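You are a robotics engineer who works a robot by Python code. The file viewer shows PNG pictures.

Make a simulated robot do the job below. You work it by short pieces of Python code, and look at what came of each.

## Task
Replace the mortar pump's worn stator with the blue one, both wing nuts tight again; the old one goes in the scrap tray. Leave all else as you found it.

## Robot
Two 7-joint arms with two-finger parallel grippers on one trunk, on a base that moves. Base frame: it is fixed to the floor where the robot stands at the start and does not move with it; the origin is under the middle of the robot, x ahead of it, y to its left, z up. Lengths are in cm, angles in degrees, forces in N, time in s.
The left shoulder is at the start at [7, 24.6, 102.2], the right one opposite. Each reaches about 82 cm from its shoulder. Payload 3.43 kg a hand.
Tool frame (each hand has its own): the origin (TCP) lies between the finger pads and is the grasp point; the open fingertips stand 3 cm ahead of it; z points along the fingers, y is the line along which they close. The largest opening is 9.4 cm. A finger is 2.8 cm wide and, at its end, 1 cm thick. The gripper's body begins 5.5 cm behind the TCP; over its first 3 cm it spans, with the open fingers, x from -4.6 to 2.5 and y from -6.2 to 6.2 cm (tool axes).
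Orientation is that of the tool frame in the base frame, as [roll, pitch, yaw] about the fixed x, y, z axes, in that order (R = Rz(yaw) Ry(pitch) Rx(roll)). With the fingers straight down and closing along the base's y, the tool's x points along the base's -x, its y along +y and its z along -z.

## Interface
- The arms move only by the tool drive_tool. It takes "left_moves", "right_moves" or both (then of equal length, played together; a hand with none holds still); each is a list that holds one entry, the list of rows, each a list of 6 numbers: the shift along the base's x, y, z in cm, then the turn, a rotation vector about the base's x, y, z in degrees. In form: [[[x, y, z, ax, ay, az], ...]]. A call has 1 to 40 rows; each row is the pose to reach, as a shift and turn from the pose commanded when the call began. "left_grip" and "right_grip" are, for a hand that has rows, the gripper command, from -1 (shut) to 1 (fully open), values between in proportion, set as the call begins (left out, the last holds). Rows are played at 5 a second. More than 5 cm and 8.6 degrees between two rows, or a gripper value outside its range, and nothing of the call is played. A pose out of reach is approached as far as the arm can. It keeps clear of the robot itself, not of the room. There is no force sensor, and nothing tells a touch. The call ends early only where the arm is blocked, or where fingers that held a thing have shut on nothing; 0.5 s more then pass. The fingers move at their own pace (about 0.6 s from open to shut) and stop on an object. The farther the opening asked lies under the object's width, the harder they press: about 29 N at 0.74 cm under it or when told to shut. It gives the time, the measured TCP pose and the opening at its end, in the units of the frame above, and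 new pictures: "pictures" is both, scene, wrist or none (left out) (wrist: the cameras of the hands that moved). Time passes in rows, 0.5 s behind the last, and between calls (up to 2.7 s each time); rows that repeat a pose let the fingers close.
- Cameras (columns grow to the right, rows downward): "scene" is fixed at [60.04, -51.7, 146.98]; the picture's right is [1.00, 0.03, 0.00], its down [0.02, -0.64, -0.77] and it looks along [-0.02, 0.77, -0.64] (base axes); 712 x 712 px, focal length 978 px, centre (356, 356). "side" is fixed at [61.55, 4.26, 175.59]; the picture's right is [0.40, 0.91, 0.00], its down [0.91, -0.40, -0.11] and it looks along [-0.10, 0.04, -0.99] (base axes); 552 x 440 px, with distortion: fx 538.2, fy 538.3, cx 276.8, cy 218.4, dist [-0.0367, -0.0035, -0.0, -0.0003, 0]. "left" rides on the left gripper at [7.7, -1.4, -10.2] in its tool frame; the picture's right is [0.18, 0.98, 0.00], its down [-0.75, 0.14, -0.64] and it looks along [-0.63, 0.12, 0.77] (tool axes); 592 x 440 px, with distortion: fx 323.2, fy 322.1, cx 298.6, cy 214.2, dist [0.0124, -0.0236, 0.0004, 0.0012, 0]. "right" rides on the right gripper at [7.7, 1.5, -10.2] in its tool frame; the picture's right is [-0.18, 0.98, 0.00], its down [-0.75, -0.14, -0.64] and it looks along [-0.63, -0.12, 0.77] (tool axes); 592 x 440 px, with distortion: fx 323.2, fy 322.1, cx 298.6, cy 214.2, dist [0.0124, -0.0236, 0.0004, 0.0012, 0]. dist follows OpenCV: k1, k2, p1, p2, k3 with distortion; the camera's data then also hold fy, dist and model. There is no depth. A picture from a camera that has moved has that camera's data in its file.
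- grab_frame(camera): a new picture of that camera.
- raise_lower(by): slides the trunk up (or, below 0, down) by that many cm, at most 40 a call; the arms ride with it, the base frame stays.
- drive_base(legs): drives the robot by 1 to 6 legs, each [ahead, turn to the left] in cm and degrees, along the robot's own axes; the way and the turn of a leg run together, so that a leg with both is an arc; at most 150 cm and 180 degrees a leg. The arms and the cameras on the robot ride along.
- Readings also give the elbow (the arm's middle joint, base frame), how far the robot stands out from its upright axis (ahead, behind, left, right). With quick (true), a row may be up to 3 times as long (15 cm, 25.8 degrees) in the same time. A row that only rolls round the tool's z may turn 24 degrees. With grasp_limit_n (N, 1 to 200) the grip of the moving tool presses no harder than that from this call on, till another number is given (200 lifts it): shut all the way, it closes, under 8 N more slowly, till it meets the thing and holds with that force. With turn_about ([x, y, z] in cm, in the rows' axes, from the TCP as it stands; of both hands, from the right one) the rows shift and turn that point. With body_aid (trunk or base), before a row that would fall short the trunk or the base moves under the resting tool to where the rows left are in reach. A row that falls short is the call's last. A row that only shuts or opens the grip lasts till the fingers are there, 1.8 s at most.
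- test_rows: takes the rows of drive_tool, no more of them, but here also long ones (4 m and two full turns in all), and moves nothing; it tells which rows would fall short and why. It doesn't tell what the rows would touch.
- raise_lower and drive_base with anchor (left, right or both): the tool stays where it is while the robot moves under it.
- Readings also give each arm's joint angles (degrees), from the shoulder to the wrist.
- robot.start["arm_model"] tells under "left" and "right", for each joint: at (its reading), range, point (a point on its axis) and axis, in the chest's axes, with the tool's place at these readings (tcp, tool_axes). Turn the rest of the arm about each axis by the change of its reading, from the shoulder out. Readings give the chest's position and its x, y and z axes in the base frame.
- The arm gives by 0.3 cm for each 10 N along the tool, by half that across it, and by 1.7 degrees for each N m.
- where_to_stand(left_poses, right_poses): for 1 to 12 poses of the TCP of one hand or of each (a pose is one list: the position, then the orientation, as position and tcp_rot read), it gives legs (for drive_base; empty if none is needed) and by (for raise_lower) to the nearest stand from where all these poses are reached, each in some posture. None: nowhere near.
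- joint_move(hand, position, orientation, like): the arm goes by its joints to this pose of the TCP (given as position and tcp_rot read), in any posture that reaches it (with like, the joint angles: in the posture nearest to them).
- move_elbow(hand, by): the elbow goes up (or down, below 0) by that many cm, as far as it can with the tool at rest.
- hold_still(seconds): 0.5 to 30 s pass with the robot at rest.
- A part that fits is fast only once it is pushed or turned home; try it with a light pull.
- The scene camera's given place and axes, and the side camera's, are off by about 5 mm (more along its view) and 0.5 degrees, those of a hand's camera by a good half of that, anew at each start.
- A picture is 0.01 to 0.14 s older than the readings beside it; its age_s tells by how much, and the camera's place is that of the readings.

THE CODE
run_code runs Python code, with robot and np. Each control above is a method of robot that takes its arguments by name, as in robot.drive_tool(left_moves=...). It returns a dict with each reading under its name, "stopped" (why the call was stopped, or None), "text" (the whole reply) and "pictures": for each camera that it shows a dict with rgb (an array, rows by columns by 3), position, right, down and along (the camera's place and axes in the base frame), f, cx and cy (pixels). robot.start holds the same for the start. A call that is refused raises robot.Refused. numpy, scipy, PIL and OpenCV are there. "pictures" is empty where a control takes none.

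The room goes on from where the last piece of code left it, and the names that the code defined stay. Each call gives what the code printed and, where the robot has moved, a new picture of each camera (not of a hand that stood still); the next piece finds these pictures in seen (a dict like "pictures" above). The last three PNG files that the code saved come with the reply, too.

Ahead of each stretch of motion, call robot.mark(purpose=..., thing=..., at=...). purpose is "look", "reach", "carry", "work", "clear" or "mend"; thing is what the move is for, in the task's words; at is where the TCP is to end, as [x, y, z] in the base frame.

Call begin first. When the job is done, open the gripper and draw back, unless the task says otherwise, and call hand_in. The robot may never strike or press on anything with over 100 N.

Request:
begin()

```text
The code runs in /workdir/runs/start0.
t: 0.0
left_position: [50.38, 26.19, 101.61]
left_tcp_rot: [-180.0, 0.0, 179.9]
left_finger_gap: 9.4
left_joint angles: [163.9, 3.4, 0.3, 93.4, 20.5, -83.5, 24.6]
left_elbow: [17.97, 25.99, 129.2]
right_position: [33.54, -12.2, 105.73]
right_tcp_rot: [180.0, 0.1, -179.9]
right_finger_gap: 9.39
right_joint angles: [169.6, 34.2, 49.0, 118.7, 0.3, -99.3, 85.9]
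right_elbow: [13.64, -39.0, 126.44]
trunk travel left (down, up): [-60.2, 23.8]
robot x, y, heading: [0.02, -0.04, 0.1]
stands out: [55.9, 27.2, 32.5, 46.6]
chest position: [-0.03, 0.04, 102.21]
chest axes: [[1.0, 0.0, -0.0001], [0.0, 1.0, 0.0], [0.0001, 0.0, 1.0]]
at 0 s; pictures: scene, right, left, side
```

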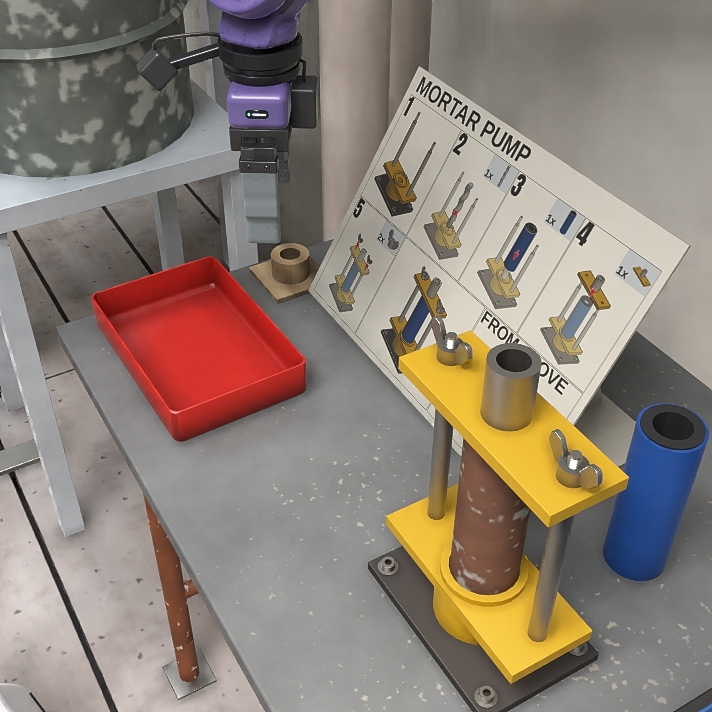

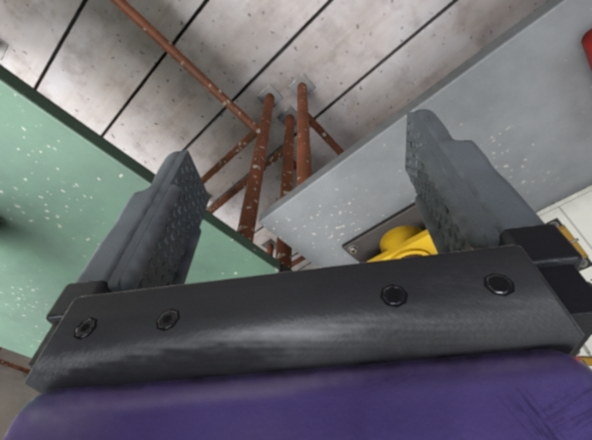

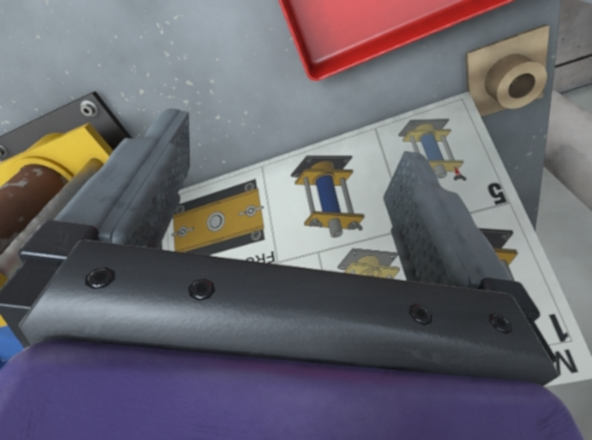

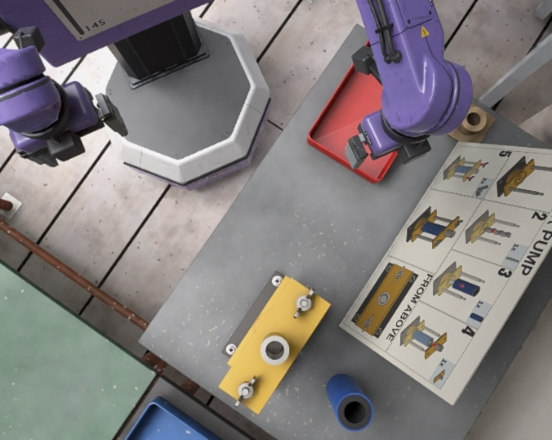

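```python
import cv2, os, json
from PIL import Image
S=robot.start
print(S.keys())
P=S['pictures']
for k,v in P.items():
    print(k,{a:(b if a!='rgb' else b.shape) for a,b in v.items()})
print(S['arm_model'])
def crop(pic,box,sc,name):
    im=Image.fromarray(pic['rgb']).crop(box)
    im=im.resize((int(im.width*sc),int(im.height*sc)),Image.LANCZOS); im.save(name)
crop(P['scene'],(300,60,700,460),3,'a.png')
crop(P['scene'],(350,300,712,712),3,'b.png')
crop(P['side'],(200,120,552,440),3.5,'c.png')
```

```text
dict_keys(['stopped', 'text', 't', 'left_position', 'left_tcp_rot', 'left_finger_gap', 'left_joint angles', 'left_elbow', 'right_position', 'right_tcp_rot', 'right_finger_gap', 'right_joint angles', 'right_elbow', 'trunk travel left (down, up)', 'robot x, y, heading', 'stands out', 'chest position', 'chest axes', 'pictures', 'arm_model'])
scene {'position': array([ 60.04, -51.7 , 146.98]), 'right': array([0.9996, 0.0278, 0.    ]), 'down': array([ 0.0178, -0.6404, -0.7679]), 'along': array([-0.0214,  0.7676, -0.6406]), 'f': 978.1, 'cx': 356.0, 'cy': 356.0, 'age_s': 0.082, 'rgb': (712, 712, 3)}
right {'position': array([ 26.07, -10.7 , 116.02]), 'right': array([0.1818, 0.9833, 0.0019]), 'down': array([ 0.7538, -0.1406,  0.6419]), 'along': array([ 0.6315, -0.1152, -0.7668]), 'f': 323.2, 'cx': 298.6, 'cy': 214.2, 'fy': 322.1, 'dist': array([ 0.0124, -0.0236,  0.0004,  0.0012,  0.    ]), 'model': 'radial', 'age_s': 0.018, 'rgb': (440, 592, 3)}
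left {'position': array([ 42.65,  24.85, 111.74]), 'right': array([-0.185 ,  0.9827,  0.0013]), 'down': array([0.7539, 0.1411, 0.6417]), 'along': array([ 0.6304,  0.1196, -0.767 ]), 'f': 323.2, 'cx': 298.6, 'cy': 214.2, 'fy': 322.1, 'dist': array([ 0.0124, -0.0236,  0.0004,  0.0012,  0.    ]), 'model': 'radial', 'age_s': 0.025, 'rgb': (440, 592, 3)}
side {'position': array([ 61.55,   4.26, 175.59]), 'right': array([0.4046, 0.9145, 0.    ]), 'down': array([ 0.9094, -0.4023, -0.1058]), 'along': array([-0.0967,  0.0428, -0.9944]), 'f': 538.2, 'cx': 276.8, 'cy': 218.4, 'fy': 538.3, 'dist': array([-0.0367, -0.0035, -0.    , -0.0003,  0.    ]), 'model': 'radial', 'age_s': 0.067, 'rgb': (440, 552, 3)}
{'left': {'at': [163.86, 3.43, 0.26, 93.42, 20.5, -83.54, 24.56], 'range': [[-66.0, 170.0], [-23.0, 147.0], [-147.0, 147.0], [2.0, 144.0], [-164.0, 164.0], [-164.0, 164.0], [-172.0, 172.0]], 'point': [[6.99, 17.71, 0.01], [6.99, 24.63, 0.01], [9.4, 25.15, 8.34], [17.87, 26.35, 26.95], [28.95, 26.44, 26.16], [50.38, 26.26, 18.55], [50.38, 26.25, 13.05]], 'axis': [[0.0, -1.0, 0.0], [-0.9606, 0.0, 0.2779], [-0.2774, -0.0598, -0.9589], [-0.0123, 0.9982, -0.0587], [-0.9424, 0.008, 0.3344], [-0.36, -0.7876, 0.5002], [-0.0002, 0.0001, 1.0]], 'slides': [False, False, False, False, False, False, False], 'tcp': [50.38, 26.25, -0.45], 'tool_axes': [[-1.0, 0.0, -0.0002], [0.0, 1.0, -0.0001], [0.0002, -0.0001, -1.0]]}, 'right': {'at': [169.6, 34.16, 48.97, 118.68, 0.26, -99.25, 85.89], 'range': [[-66.0, 170.0], [-23.0, 147.0], [-147.0, 147.0], [2.0, 144.0], [-164.0, 164.0], [-164.0, 164.0], [-172.0, 172.0]], 'point': [[6.99, -17.71, 0.01], [6.99, -24.63, 0.01], [8.29, -29.5, 7.08], [13.45, -39.03, 24.46], [20.88, -30.86, 25.62], [33.66, -12.27, 22.68], [33.66, -12.27, 17.18]], 'axis': [[0.0, -1.0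, 0.0], [0.9836, 0.0, -0.1804], [0.1493, -0.5615, 0.8139], [-0.6755, 0.5432, 0.4986], [0.5618, 0.8171, -0.129], [0.8641, -0.0609, -0.4996], [0.0006, 0.0002, -1.0]], 'slides': [False, False, False, False, False, False, False], 'tcp': [33.67, -12.27, 3.68], 'tool_axes': [[-1.0, -0.0011, -0.0006], [-0.0011, 1.0, 0.0002], [0.0006, 0.0002, -1.0]]}}
at 0 s; pictures: a.png, b.png, c.png
```

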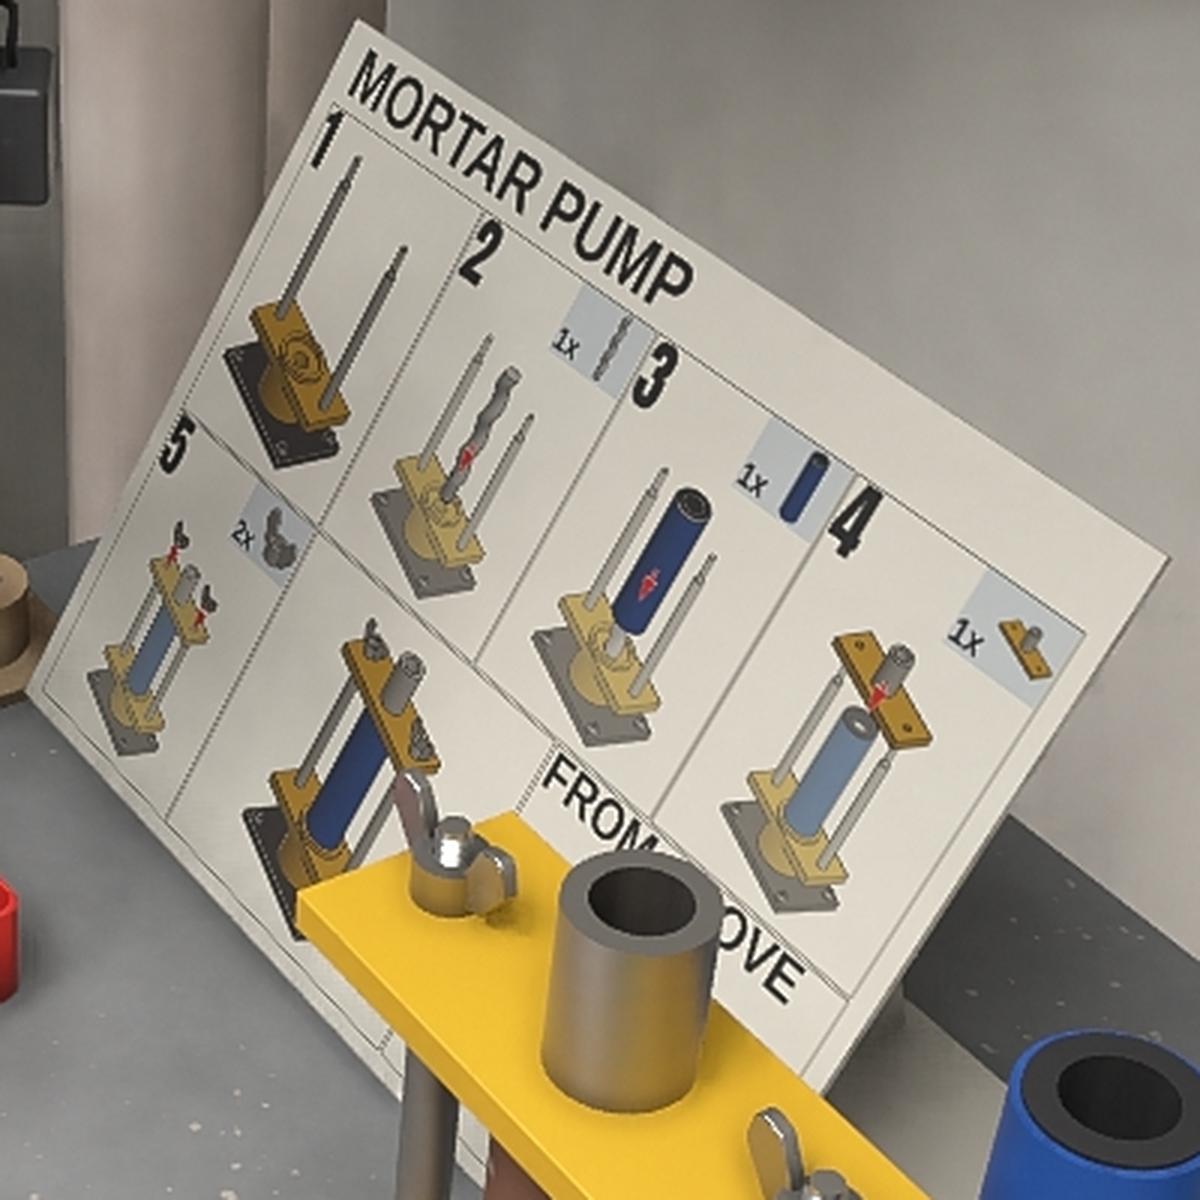

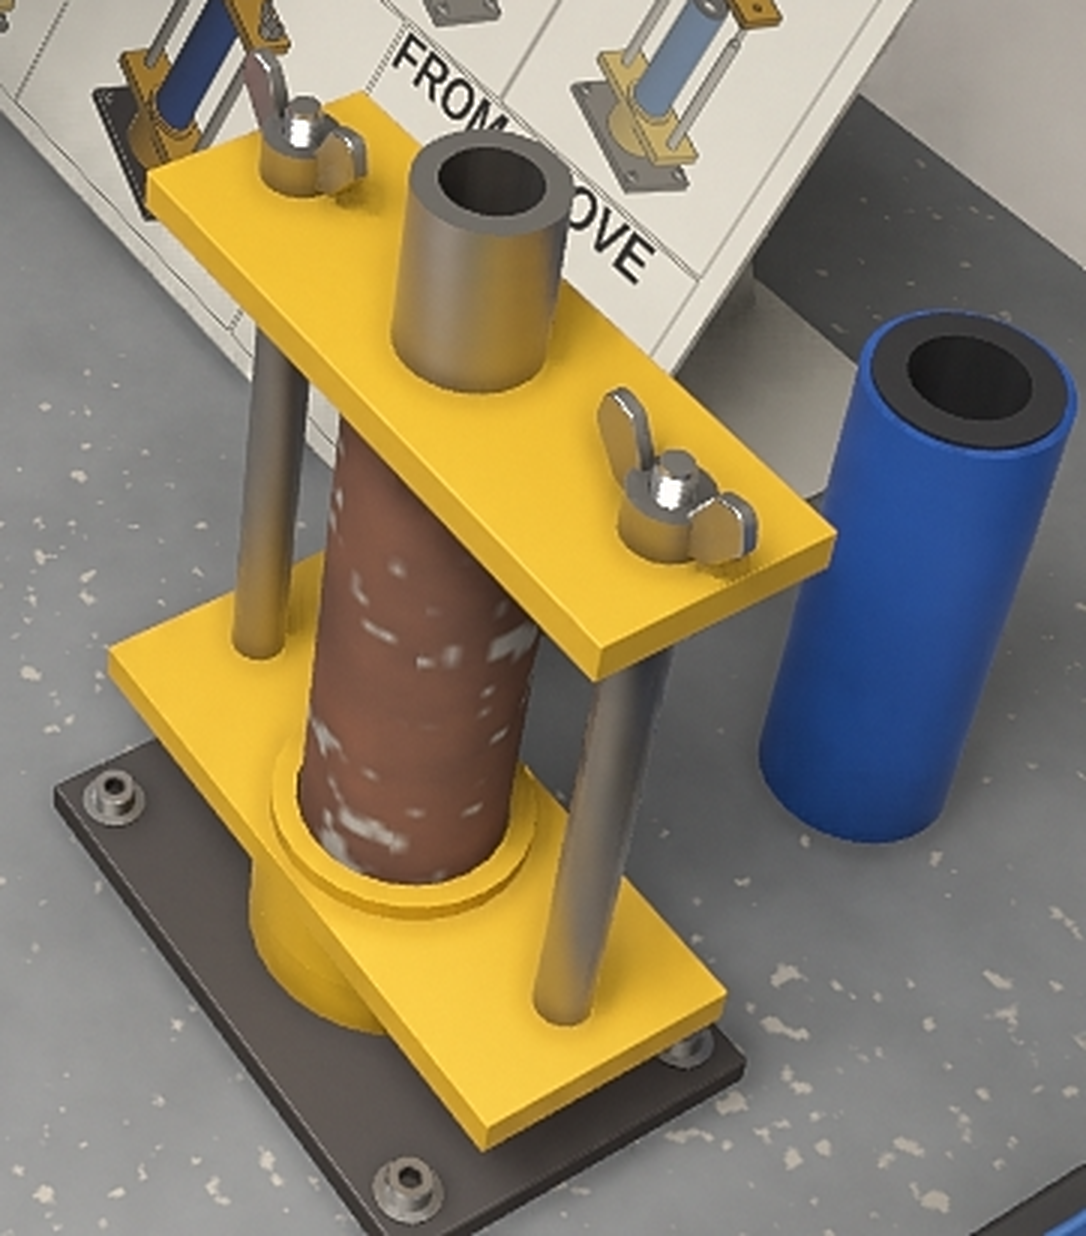

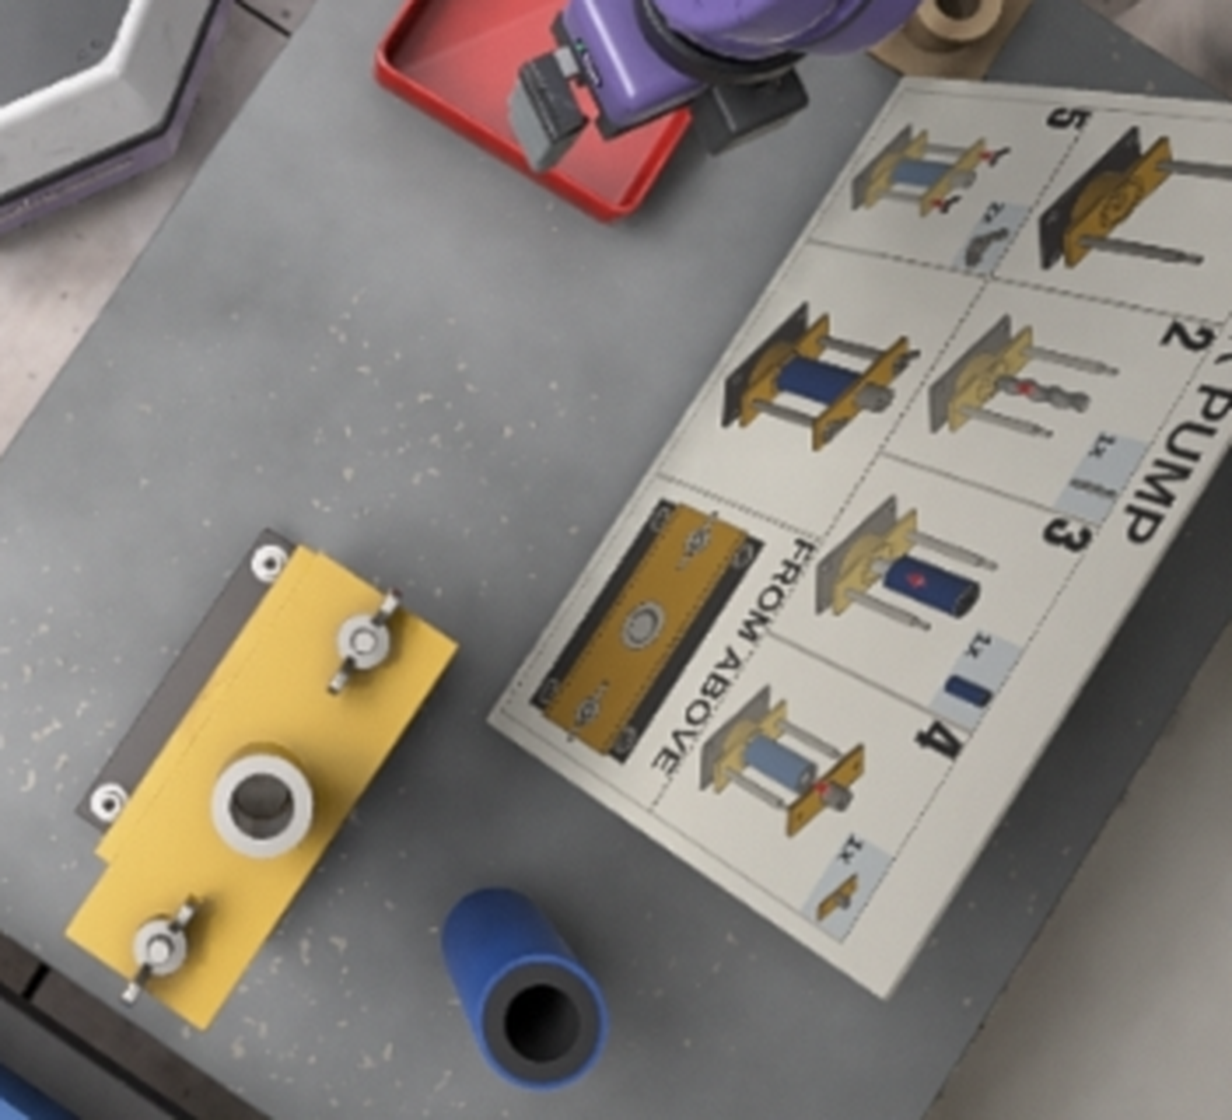

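```python
def ray(pic,u,v):
    fx=pic['f']; fy=pic.get('fy',fx)
    K=np.array([[fx,0,pic['cx']],[0,fy,pic['cy']],[0,0,1.]])
    d=np.array(pic.get('dist',np.zeros(5)),float)
    x,y=cv2.undistortPoints(np.array([[[u,v]]],float),K,d)[0,0]
    r=x*np.array(pic['right'])+y*np.array(pic['down'])+np.array(pic['along'])
    return np.array(pic['position'],float), r/np.linalg.norm(r)
def proj(pic,p):
    p=np.atleast_2d(np.array(p,float))-pic['position']
    R=np.array([pic['right'],pic['down'],pic['along']])
    q=p@R.T
    fx=pic['f']; fy=pic.get('fy',fx)
    K=np.array([[fx,0,pic['cx']],[0,fy,pic['cy']],[0,0,1.]])
    d=np.array(pic.get('dist',np.zeros(5)),float)
    uv,_=cv2.projectPoints(q,np.zeros(3),np.zeros(3),K,d)
    return uv[:,0,:].squeeze()
def tri(*obs):
    A=np.zeros((3,3));b=np.zeros(3);rs=[]
    for pic,u,v in obs:
        o,r=ray(pic,u,v);M=np.eye(3)-np.outer(r,r);A+=M;b+=M@o;rs.append((o,M))
    p=np.linalg.solve(A,b)
    return p.round(2),[round(float(np.linalg.norm(M@(p-o))),2) for o,M in rs]
def onz(pic,u,v,z):
    o,r=ray(pic,u,v);return (o+r*(z-o[2])/r[2]).round(2)
sc,sd=P['scene'],P['side']
B=lambda x,y:(sc,350+x/3-.5,300+y/3-.5)
C=lambda x,y:(sd,200+x/3.5-.5,120+y/3.5-.5)
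pts={'stud1':(B(304,106),C(364,642)),'stud2':(B(677,463),C(160,951)),'outlet':(B(492,181),C(262,806)),
'fl_a':(B(148,175),C(320,554)),'fl_b':(B(363,91),C(459,646)),'fl_c':(B(836,533),C(207,1029)),'fl_d':(B(599,650),C(66,933)),
'blue':(B(969,378),C(543,1022)),'bolt1':(B(114,786),C(270,563)),'bolt2':(B(409,1177),C(108,804)),'base_a':(B(55,786),C(269,528)),'low_a':(B(108,650),C(301,546)),'low_d':(B(486,1128),C(96,853))}
for k,v in pts.items(): print(k,tri(*v))
crop(sd,(280,20,552,200),4,'a.png')
crop(sc,(50,220,350,460),4,'b.png')
crop(sd,(0,240,300,440),4,'c.png')
```

```text
stud1 (array([ 66.01,   6.12, 100.98]), [0.43, 0.43])
stud2 (array([ 73.66,  -5.92, 100.75]), [0.44, 0.44])
outlet (array([6.986e+01, 8.000e-02, 1.037e+02]), [0.42, 0.42])
fl_a (array([62.18,  5.98, 98.74]), [0.46, 0.46])
fl_b (array([67.87,  9.62, 98.74]), [0.42, 0.42])
fl_c (array([77.59, -5.73, 98.43]), [0.45, 0.45])
fl_d (array([71.85, -9.39, 98.49]), [0.48, 0.48])
blue (array([84.77,  6.83, 91.39]), [0.44, 0.44])
bolt1 (array([61.82,  3.89, 76.65]), [0.51, 0.51])
bolt2 (array([69.73, -8.74, 76.53]), [0.54, 0.54])
base_a (array([60.09,  4.58, 75.72]), [0.54, 0.54])
low_a (array([61.6 ,  5.67, 80.72]), [0.55, 0.55])
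low_d (array([71.31, -9.71, 80.48]), [0.57, 0.57])
at 0 s; pictures: a.png, b.png, c.png
```

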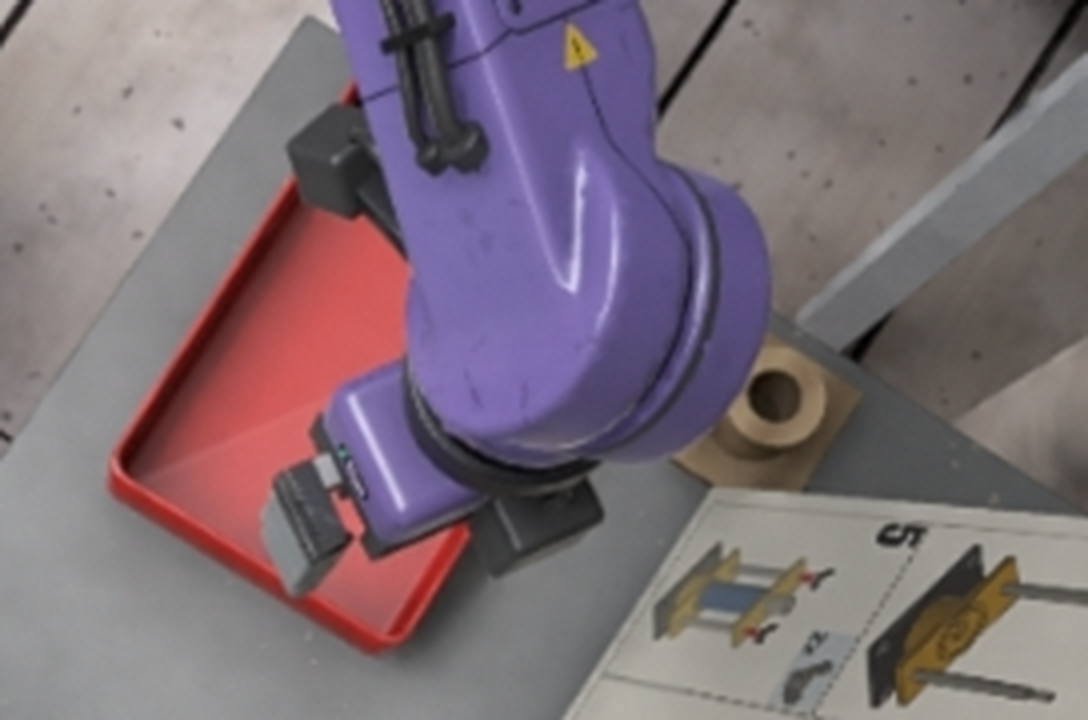

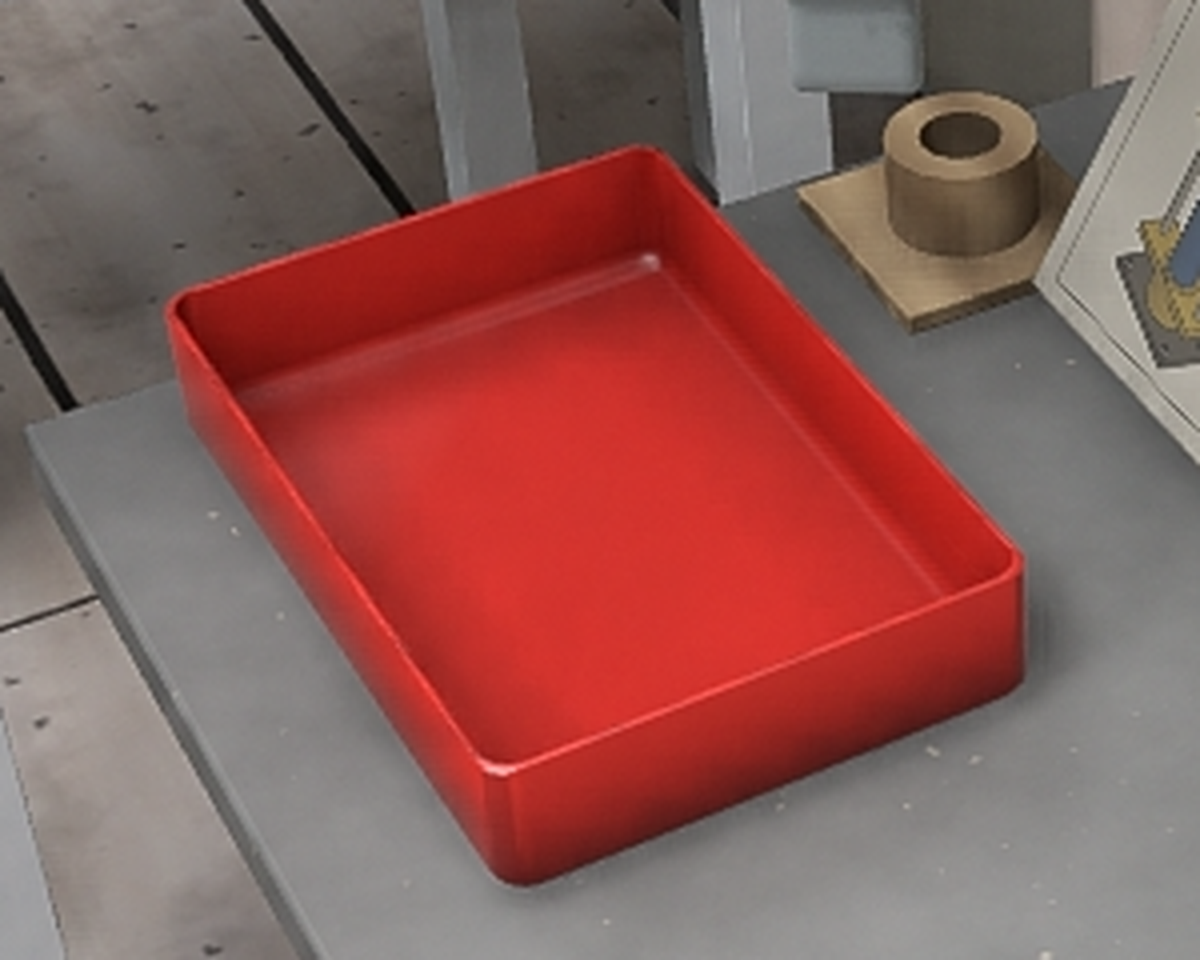

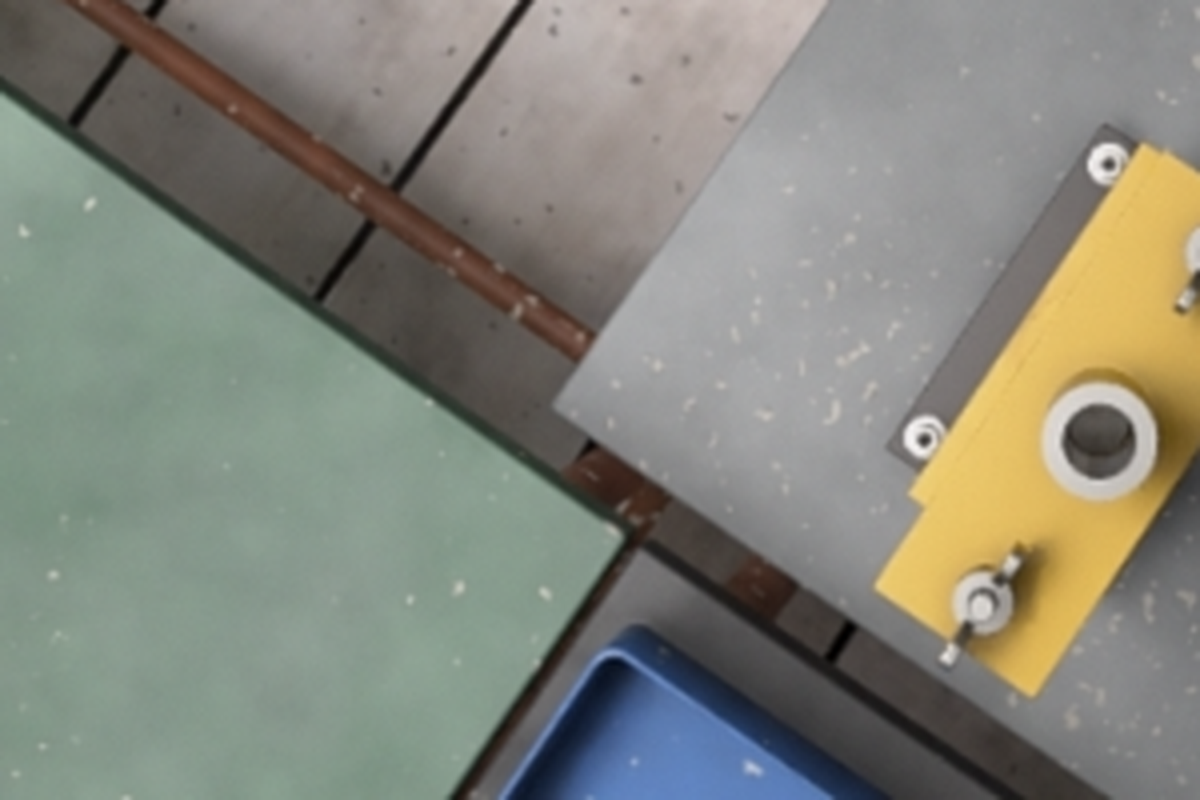

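```python
def grab(cam,n=4):
    fs=[robot.grab_frame(camera=cam) for _ in range(n)]
    p=dict(fs[-1]['pictures'][cam])
    p['rgb']=np.mean([f['pictures'][cam]['rgb'].astype(float) for f in fs],0).round().astype(np.uint8)
    return p
r=robot.grab_frame(camera='left'); print(r['text'])
P0={c:grab(c) for c in ['scene','side','left','right']}
crop(P0['left'],(0,0,296,260),4,'a.png')
crop(P0['left'],(270,0,592,260),4,'b.png')
crop(P0['right'],(140,80,460,290),4,'c.png')
for u,v in [(138.5,341.5),(356,24)]: print(onz(sd,u,v,74.8))
print(onz(sd,157,373,74.8),onz(sd,0,263,74.8))
```

```text
taken
[ 62.32 -23.99  74.8 ]
[22.84 38.46 74.8 ]
[ 68.95 -23.06  74.8 ] [ 38.37 -42.55  74.8 ]
at 0 s; pictures: a.png, b.png, c.png
```

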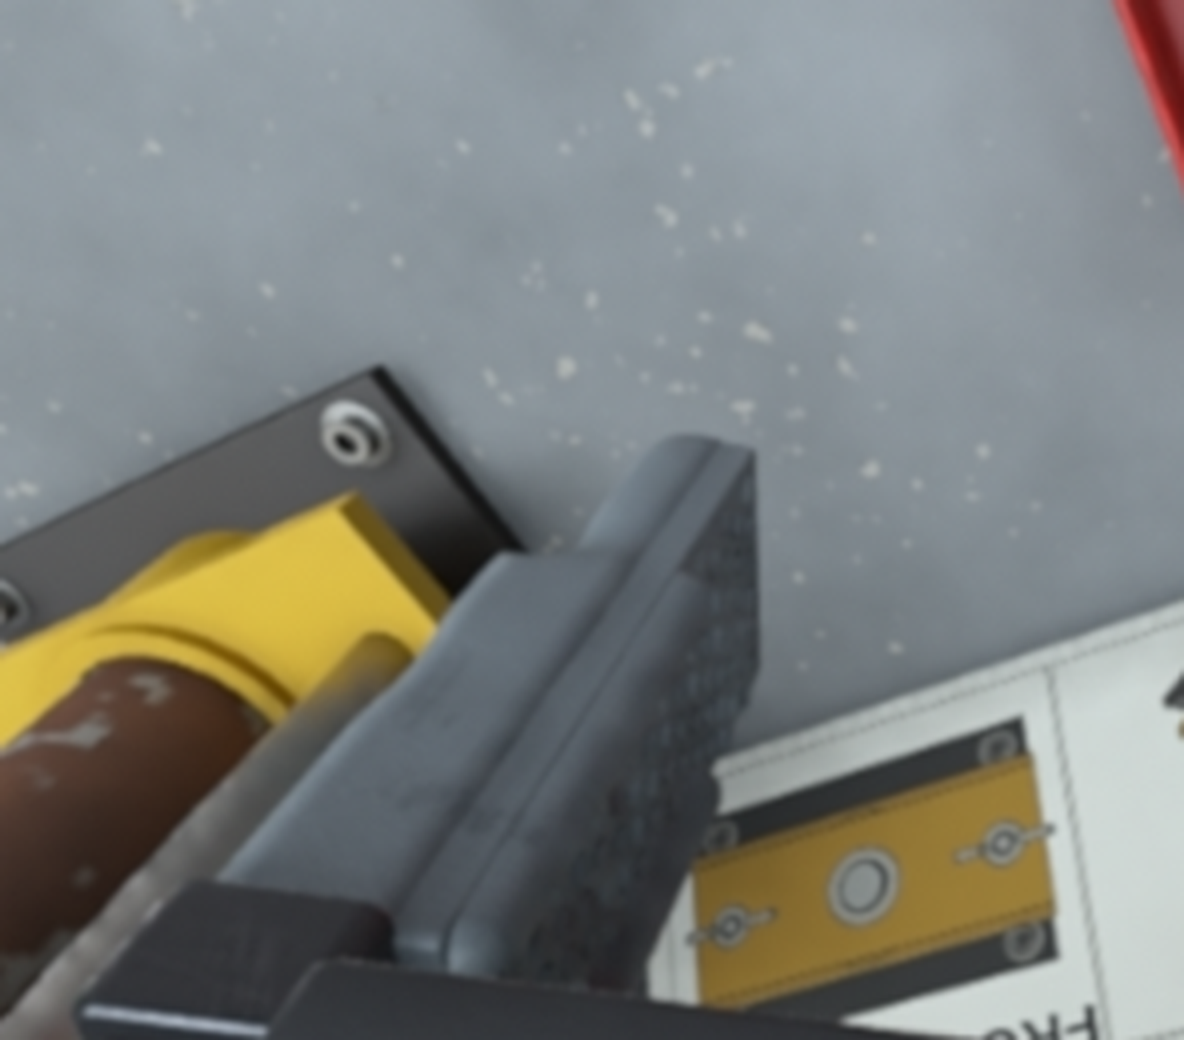

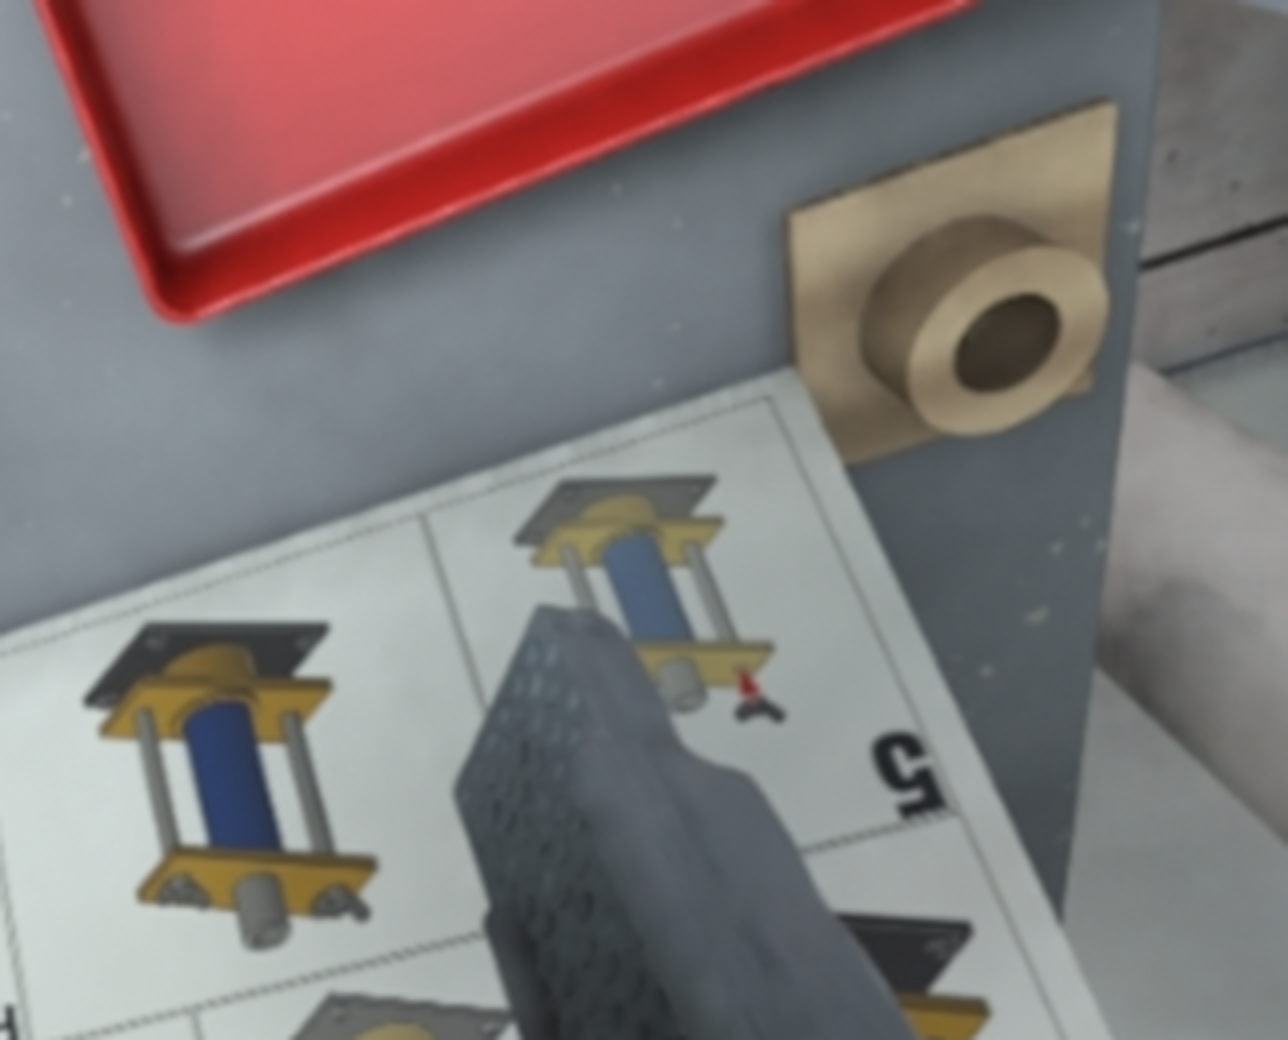

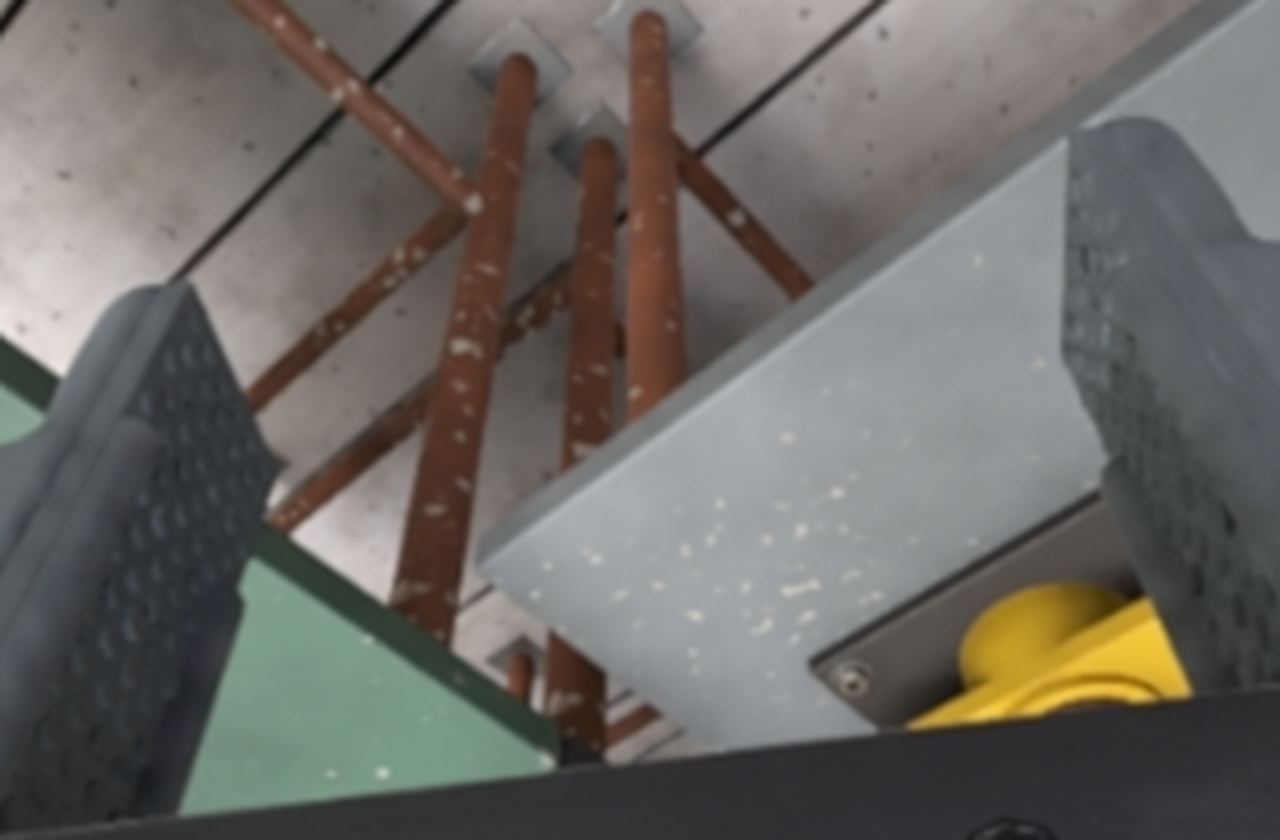

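```python
from scipy.spatial.transform import Rotation as Rot
from scipy.optimize import least_squares
AM=S['arm_model']
def fk(hand,q,full=False):
    m=AM[hand];R=np.eye(3);t=np.zeros(3);pts=[]
    for i in range(7):
        a=np.array(m['axis'][i]);a=a/np.linalg.norm(a);p=np.array(m['point'][i])
        pts.append(R@p+t)
        Ri=Rot.from_rotvec(a*np.radians(q[i]-m['at'][i])).as_matrix()
        t=R@(p-Ri@p)+t;R=R@Ri
    o=(R@np.array(m['tcp'])+t,R@np.array(m['tool_axes']).T)
    return o+(np.array(pts),) if full else o
def Rz(a): return Rot.from_euler('z',a,degrees=True).as_matrix()
def down(yaw): return Rot.from_euler('xyz',[180,0,yaw],degrees=True).as_matrix()   # yaw: direction of tool x (camera side)
def rpy(R): return Rot.from_matrix(R).as_euler('xyz',degrees=True)
def Rm(e): return Rot.from_euler('xyz',e,degrees=True).as_matrix()
def ik(hand,p,R,base,q0):
    # base: x,y,heading,chest z
    Rb=Rz(base[2]);pl=Rb.T@(np.array(p,float)-[base[0],base[1],base[3]]);Rl=Rb.T@R
    rg=np.array(AM[hand]['range']);q0=np.clip(np.array(q0,float),rg[:,0]+.5,rg[:,1]-.5)
    def f(q):
        a,b=fk(hand,q)
        return np.r_[a-pl,Rot.from_matrix(b@Rl.T).as_rotvec()*30,(q-q0)*0.002]
    s=least_squares(f,q0,bounds=(rg[:,0],rg[:,1]))
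    return s.x.round(0),round(float(np.linalg.norm(s.fun[:6])),2)
for base in [(18,0,0,108),(20,-2,15,108),(18,-2,10,112),(22,-4,32,108)]:
    print('base',base)
    for hand,nm,p,y in [('left','nut1',(66,6,102),180),('left','flange',(70,0,104),180),('left','stat up',(70,0,118),180),('left','blue',(84.8,6.8,90),180),('left','tray',(42,30,92),180),('left','tab',(56,12,78),180),
      ('right','nut2',(73.6,-6,102),180),('right','flange',(70,0,104),180),('right','stat up',(70,0,118),180),('right','blue',(84.8,6.8,90),180),('right','blue up',(82,6,118),180),('right','tab',(61,-8,78),180)]:
        print('  ',hand,nm,*ik(hand,p,down(y),base,AM[hand]['at']))
print(robot.where_to_stand(left_poses=[[66,6,102,180,0,180],[70,0,118,180,0,180],[42,30,85,180,0,180],[56,12,78,180,0,180]],right_poses=[[73.6,-6,102,180,0,180],[84.8,6.8,90,180,0,180],[82,6,118,180,0,180],[61,-8,78,180,0,180]])['text'])
```

```text
base (18, 0, 0, 108)
   left nut1 [161. -15.  18.  94.  29. -75.  40.] 0.0
   left flange [152. -21.  19.  74.  34. -86.  49.] 0.0
   left stat up [ 151.  -18.   19.   51.   45. -118.   66.] 0.0
   left blue [103. -16.   6.  22.  27. -97.  46.] 0.01
   left tray [170. -23. -24. 144.  49. -56. -34.] 6.14
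   left tab [143. -17.  16. 123.  16. -20.  18.] 0.0
   right nut2 [132.   9.  47.  73. -11. -92.  70.] 0.0
   right flange [136.   2.  50.  74.  -6. -93.  76.] 0.0
   right stat up [ 141.   -4.   53.   51.   14. -123.   84.] 0.0
   right blue [  95.  -23.   54.   11.  -21. -100.   63.] 4.13
   right blue up [ 121.  -21.   57.   11.    5. -131.   80.] 7.09
   right tab [122.  12.  37. 109. -52. -48.  83.] 0.0
base (20, -2, 15, 108)
   left nut1 [158. -22.  28.  83.  31. -79.  38.] 0.0
   left flange [143. -23.  37.  60.  21. -93.  56.] 0.0
   left stat up [ 134.  -23.   59.   27.   21. -137.   84.] 0.03
   left blue [  92.  -23.   82.   12.  -48. -105.   53.] 3.31
   left tray [170.  66.  15. 144. -44. -89.  67.] 2.14
   left tab [142. -23.  25. 114.   9. -26.  22.] 0.0
   right nut2 [145.  28.  39.  96. -18. -88.  79.] 0.0
   right flange [147.  20.  43.  95. -11. -87.  85.] 0.0
   right stat up [ 153.   15.   45.   77.    9. -114.   90.] 0.0
   right blue [109.  -1.  41.  44. -13. -89.  70.] 0.0
   right blue up [ 122.  -10.   53.   11.   16. -146.   94.] 1.36
   right tab [126.  31.  32. 126. -69. -51. 104.] 0.0
base (18, -2, 10, 112)
   left nut1 [154. -21.  23.  87.  28. -72.  36.] 0.0
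   left flange [142. -23.  28.  65.  23. -84.  50.] 0.0
   left stat up [ 144.  -23.   27.   44.   39. -116.   64.] 0.0
   left blue [ 93. -23.  16.  11.  13. -95.  44.] 3.14
   left tray [170.   8.  -6. 144.  -6. -33.   4.] 2.44
   left tab [133. -23.  18. 112.  11. -20.  18.] 0.0
   right nut2 [136.  20.  41.  88. -19. -83.  74.] 0.0
   right flange [138.  13.  44.  88. -14. -84.  80.] 0.0
   right stat up [ 146.   10.   48.   72.    4. -109.   85.] 0.0
   right blue [ 92. -16.  41.  11. -11. -99.  63.] 1.27
   right blue up [ 118.  -14.   51.   11.    9. -134.   84.] 3.01
   right tab [118.  20.  33. 114. -66. -45.  96.] 0.0
base (22, -4, 32, 108)
   left nut1 [147. -23.  47.  69.  14. -86.  47.] 0.0
   left flange [ 113.  -23.   90.   50.  -29. -117.   81.] 1.43
   left stat up [ 129.  -23.   90.   39.   -8. -129.   82.] 4.3
   left blue [ 91. -23.  90.  35. -60. -98.  56.] 8.54
   left tray [170.   9.  16. 137.  -8. -44.   9.] 0.0
   left tab [135. -23.  36. 103. -14. -35.  38.] 0.0
   right nut2 [167.  48.  21. 116. -24. -91.  93.] 0.0
   right flange [164.  37.  29. 114. -16. -88.  97.] 0.0
   right stat up [ 170.   32.   34.   96.    6. -114.  102.] 0.0
   right blue [126.  25.  32.  79. -24. -75.  79.] 0.0
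   right blue up [ 146.   19.   37.   60.    8. -122.   93.] 0.0
   right tab [132.  61.  21. 142. -84. -66. 123.] 0.0
legs: [[0.0, -26.6], [33.54, 0.0], [0.0, 56.6]]
by: 20.0
at 0 s; pictures: scene, side
```

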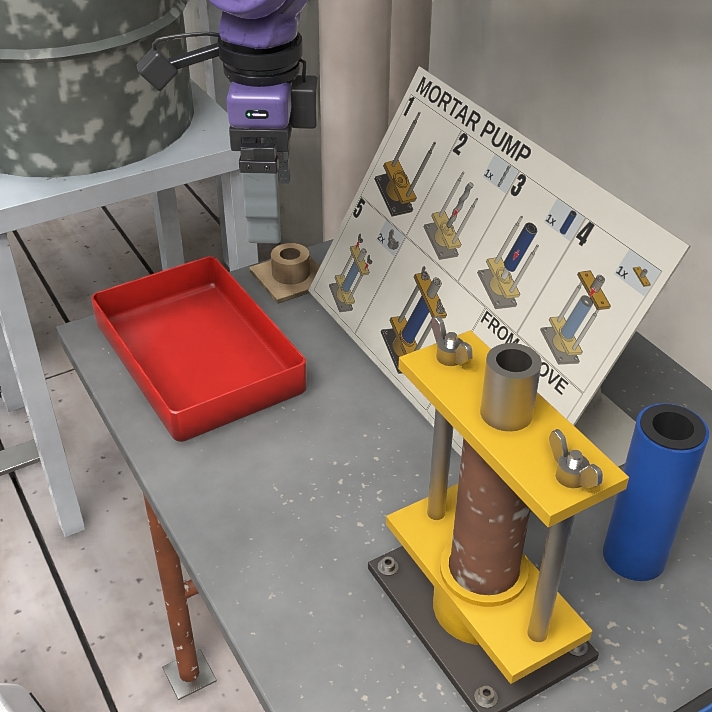

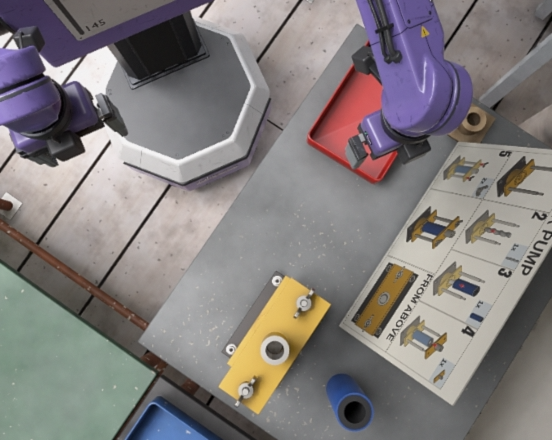

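```python
sc=grab('scene',8);sd=grab('side',8);P0['scene']=sc;P0['side']=sd
def multi(items,name,W=600):
    ims=[]
    for pic,box in items:
        im=Image.fromarray(pic['rgb'] if isinstance(pic,dict) else pic).crop(box); s=W/im.width
        ims.append(im.resize((W,int(im.height*s)),Image.BICUBIC))
    n=len(ims);cols=min(n,2);rows=(n+1)//2;H=max(i.height for i in ims)
    out=Image.new('RGB',(W*cols,H*rows))
    for i,im in enumerate(ims): out.paste(im,((i%2)*W,(i//2)*H))
    out.save(name)
multi([(sc,(415,305,490,380)),(sc,(540,420,615,495)),(sd,(284,283,324,323)),(sd,(226,371,266,411))],'a.png')
print('board TR',tri((sc,690,246),(sd,453,404.5)),'BL',tri((sc,309,291),(sd,457.5,142)))
print('board BR',onz(sd,339,325,75.5))
for z in (20,30): print([onz(sd,u,v,z) for u,v in [(133,88),(208,55),(185,185),(245,160),(270,100),(125,165)]])
for z in (85,95): print([onz(sd,u,v,z) for u,v in [(55,66),(195,5)]])
T=lambda x,y:(sc,50+x/4-.5,220+y/4-.5)
U=lambda x,y:(sd,280+x/4-.5,20+y/4-.5)
print('tray',tri(T(497,770),U(112,482)),tri(T(1020,562),U(382,648)))
print([onz(*T(x,y),79.3) for x,y in [(497,770),(1020,562),(645,146),(168,305)]])
```

```text
board TR (array([ 86.89,  19.13, 100.81]), [0.33, 0.33]) BL (array([51.95, 45.93, 75.79]), [0.44, 0.44])
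board BR [74.42 11.05 75.5 ]
[array([ -6.98, -12.57,  20.  ]), array([-7.3 , 12.03, 20.  ]), array([26.54, -9.66, 20.  ]), array([26.83,  9.39, 20.  ]), array([13.13, 23.47, 20.  ]), array([ 13.84, -23.56,  20.  ])]
[array([ -2.58, -11.48,  30.  ]), array([-2.88, 11.53, 30.  ]), array([28.79, -8.76, 30.  ]), array([29.06,  9.06, 30.  ]), array([16.24, 22.23, 30.  ]), array([ 16.91, -21.77,  30.  ])]
[array([ 12.24, -16.65,  85.  ]), array([11.93, 10.3 , 85.  ])]
[array([ 17.68, -14.34,  95.  ]), array([17.41,  9.63, 95.  ])]
tray (array([40.63, 19.21, 80.02]), [0.78, 0.78]) (array([52.87, 27.14, 80.48]), [0.47, 0.47])
[array([39.61, 20.05, 79.3 ]), array([52.26, 28.57, 79.3 ]), array([39.37, 48.11, 79.3 ]), array([26.64, 39.51, 79.3 ])]
at 0 s; pictures: a.png
```

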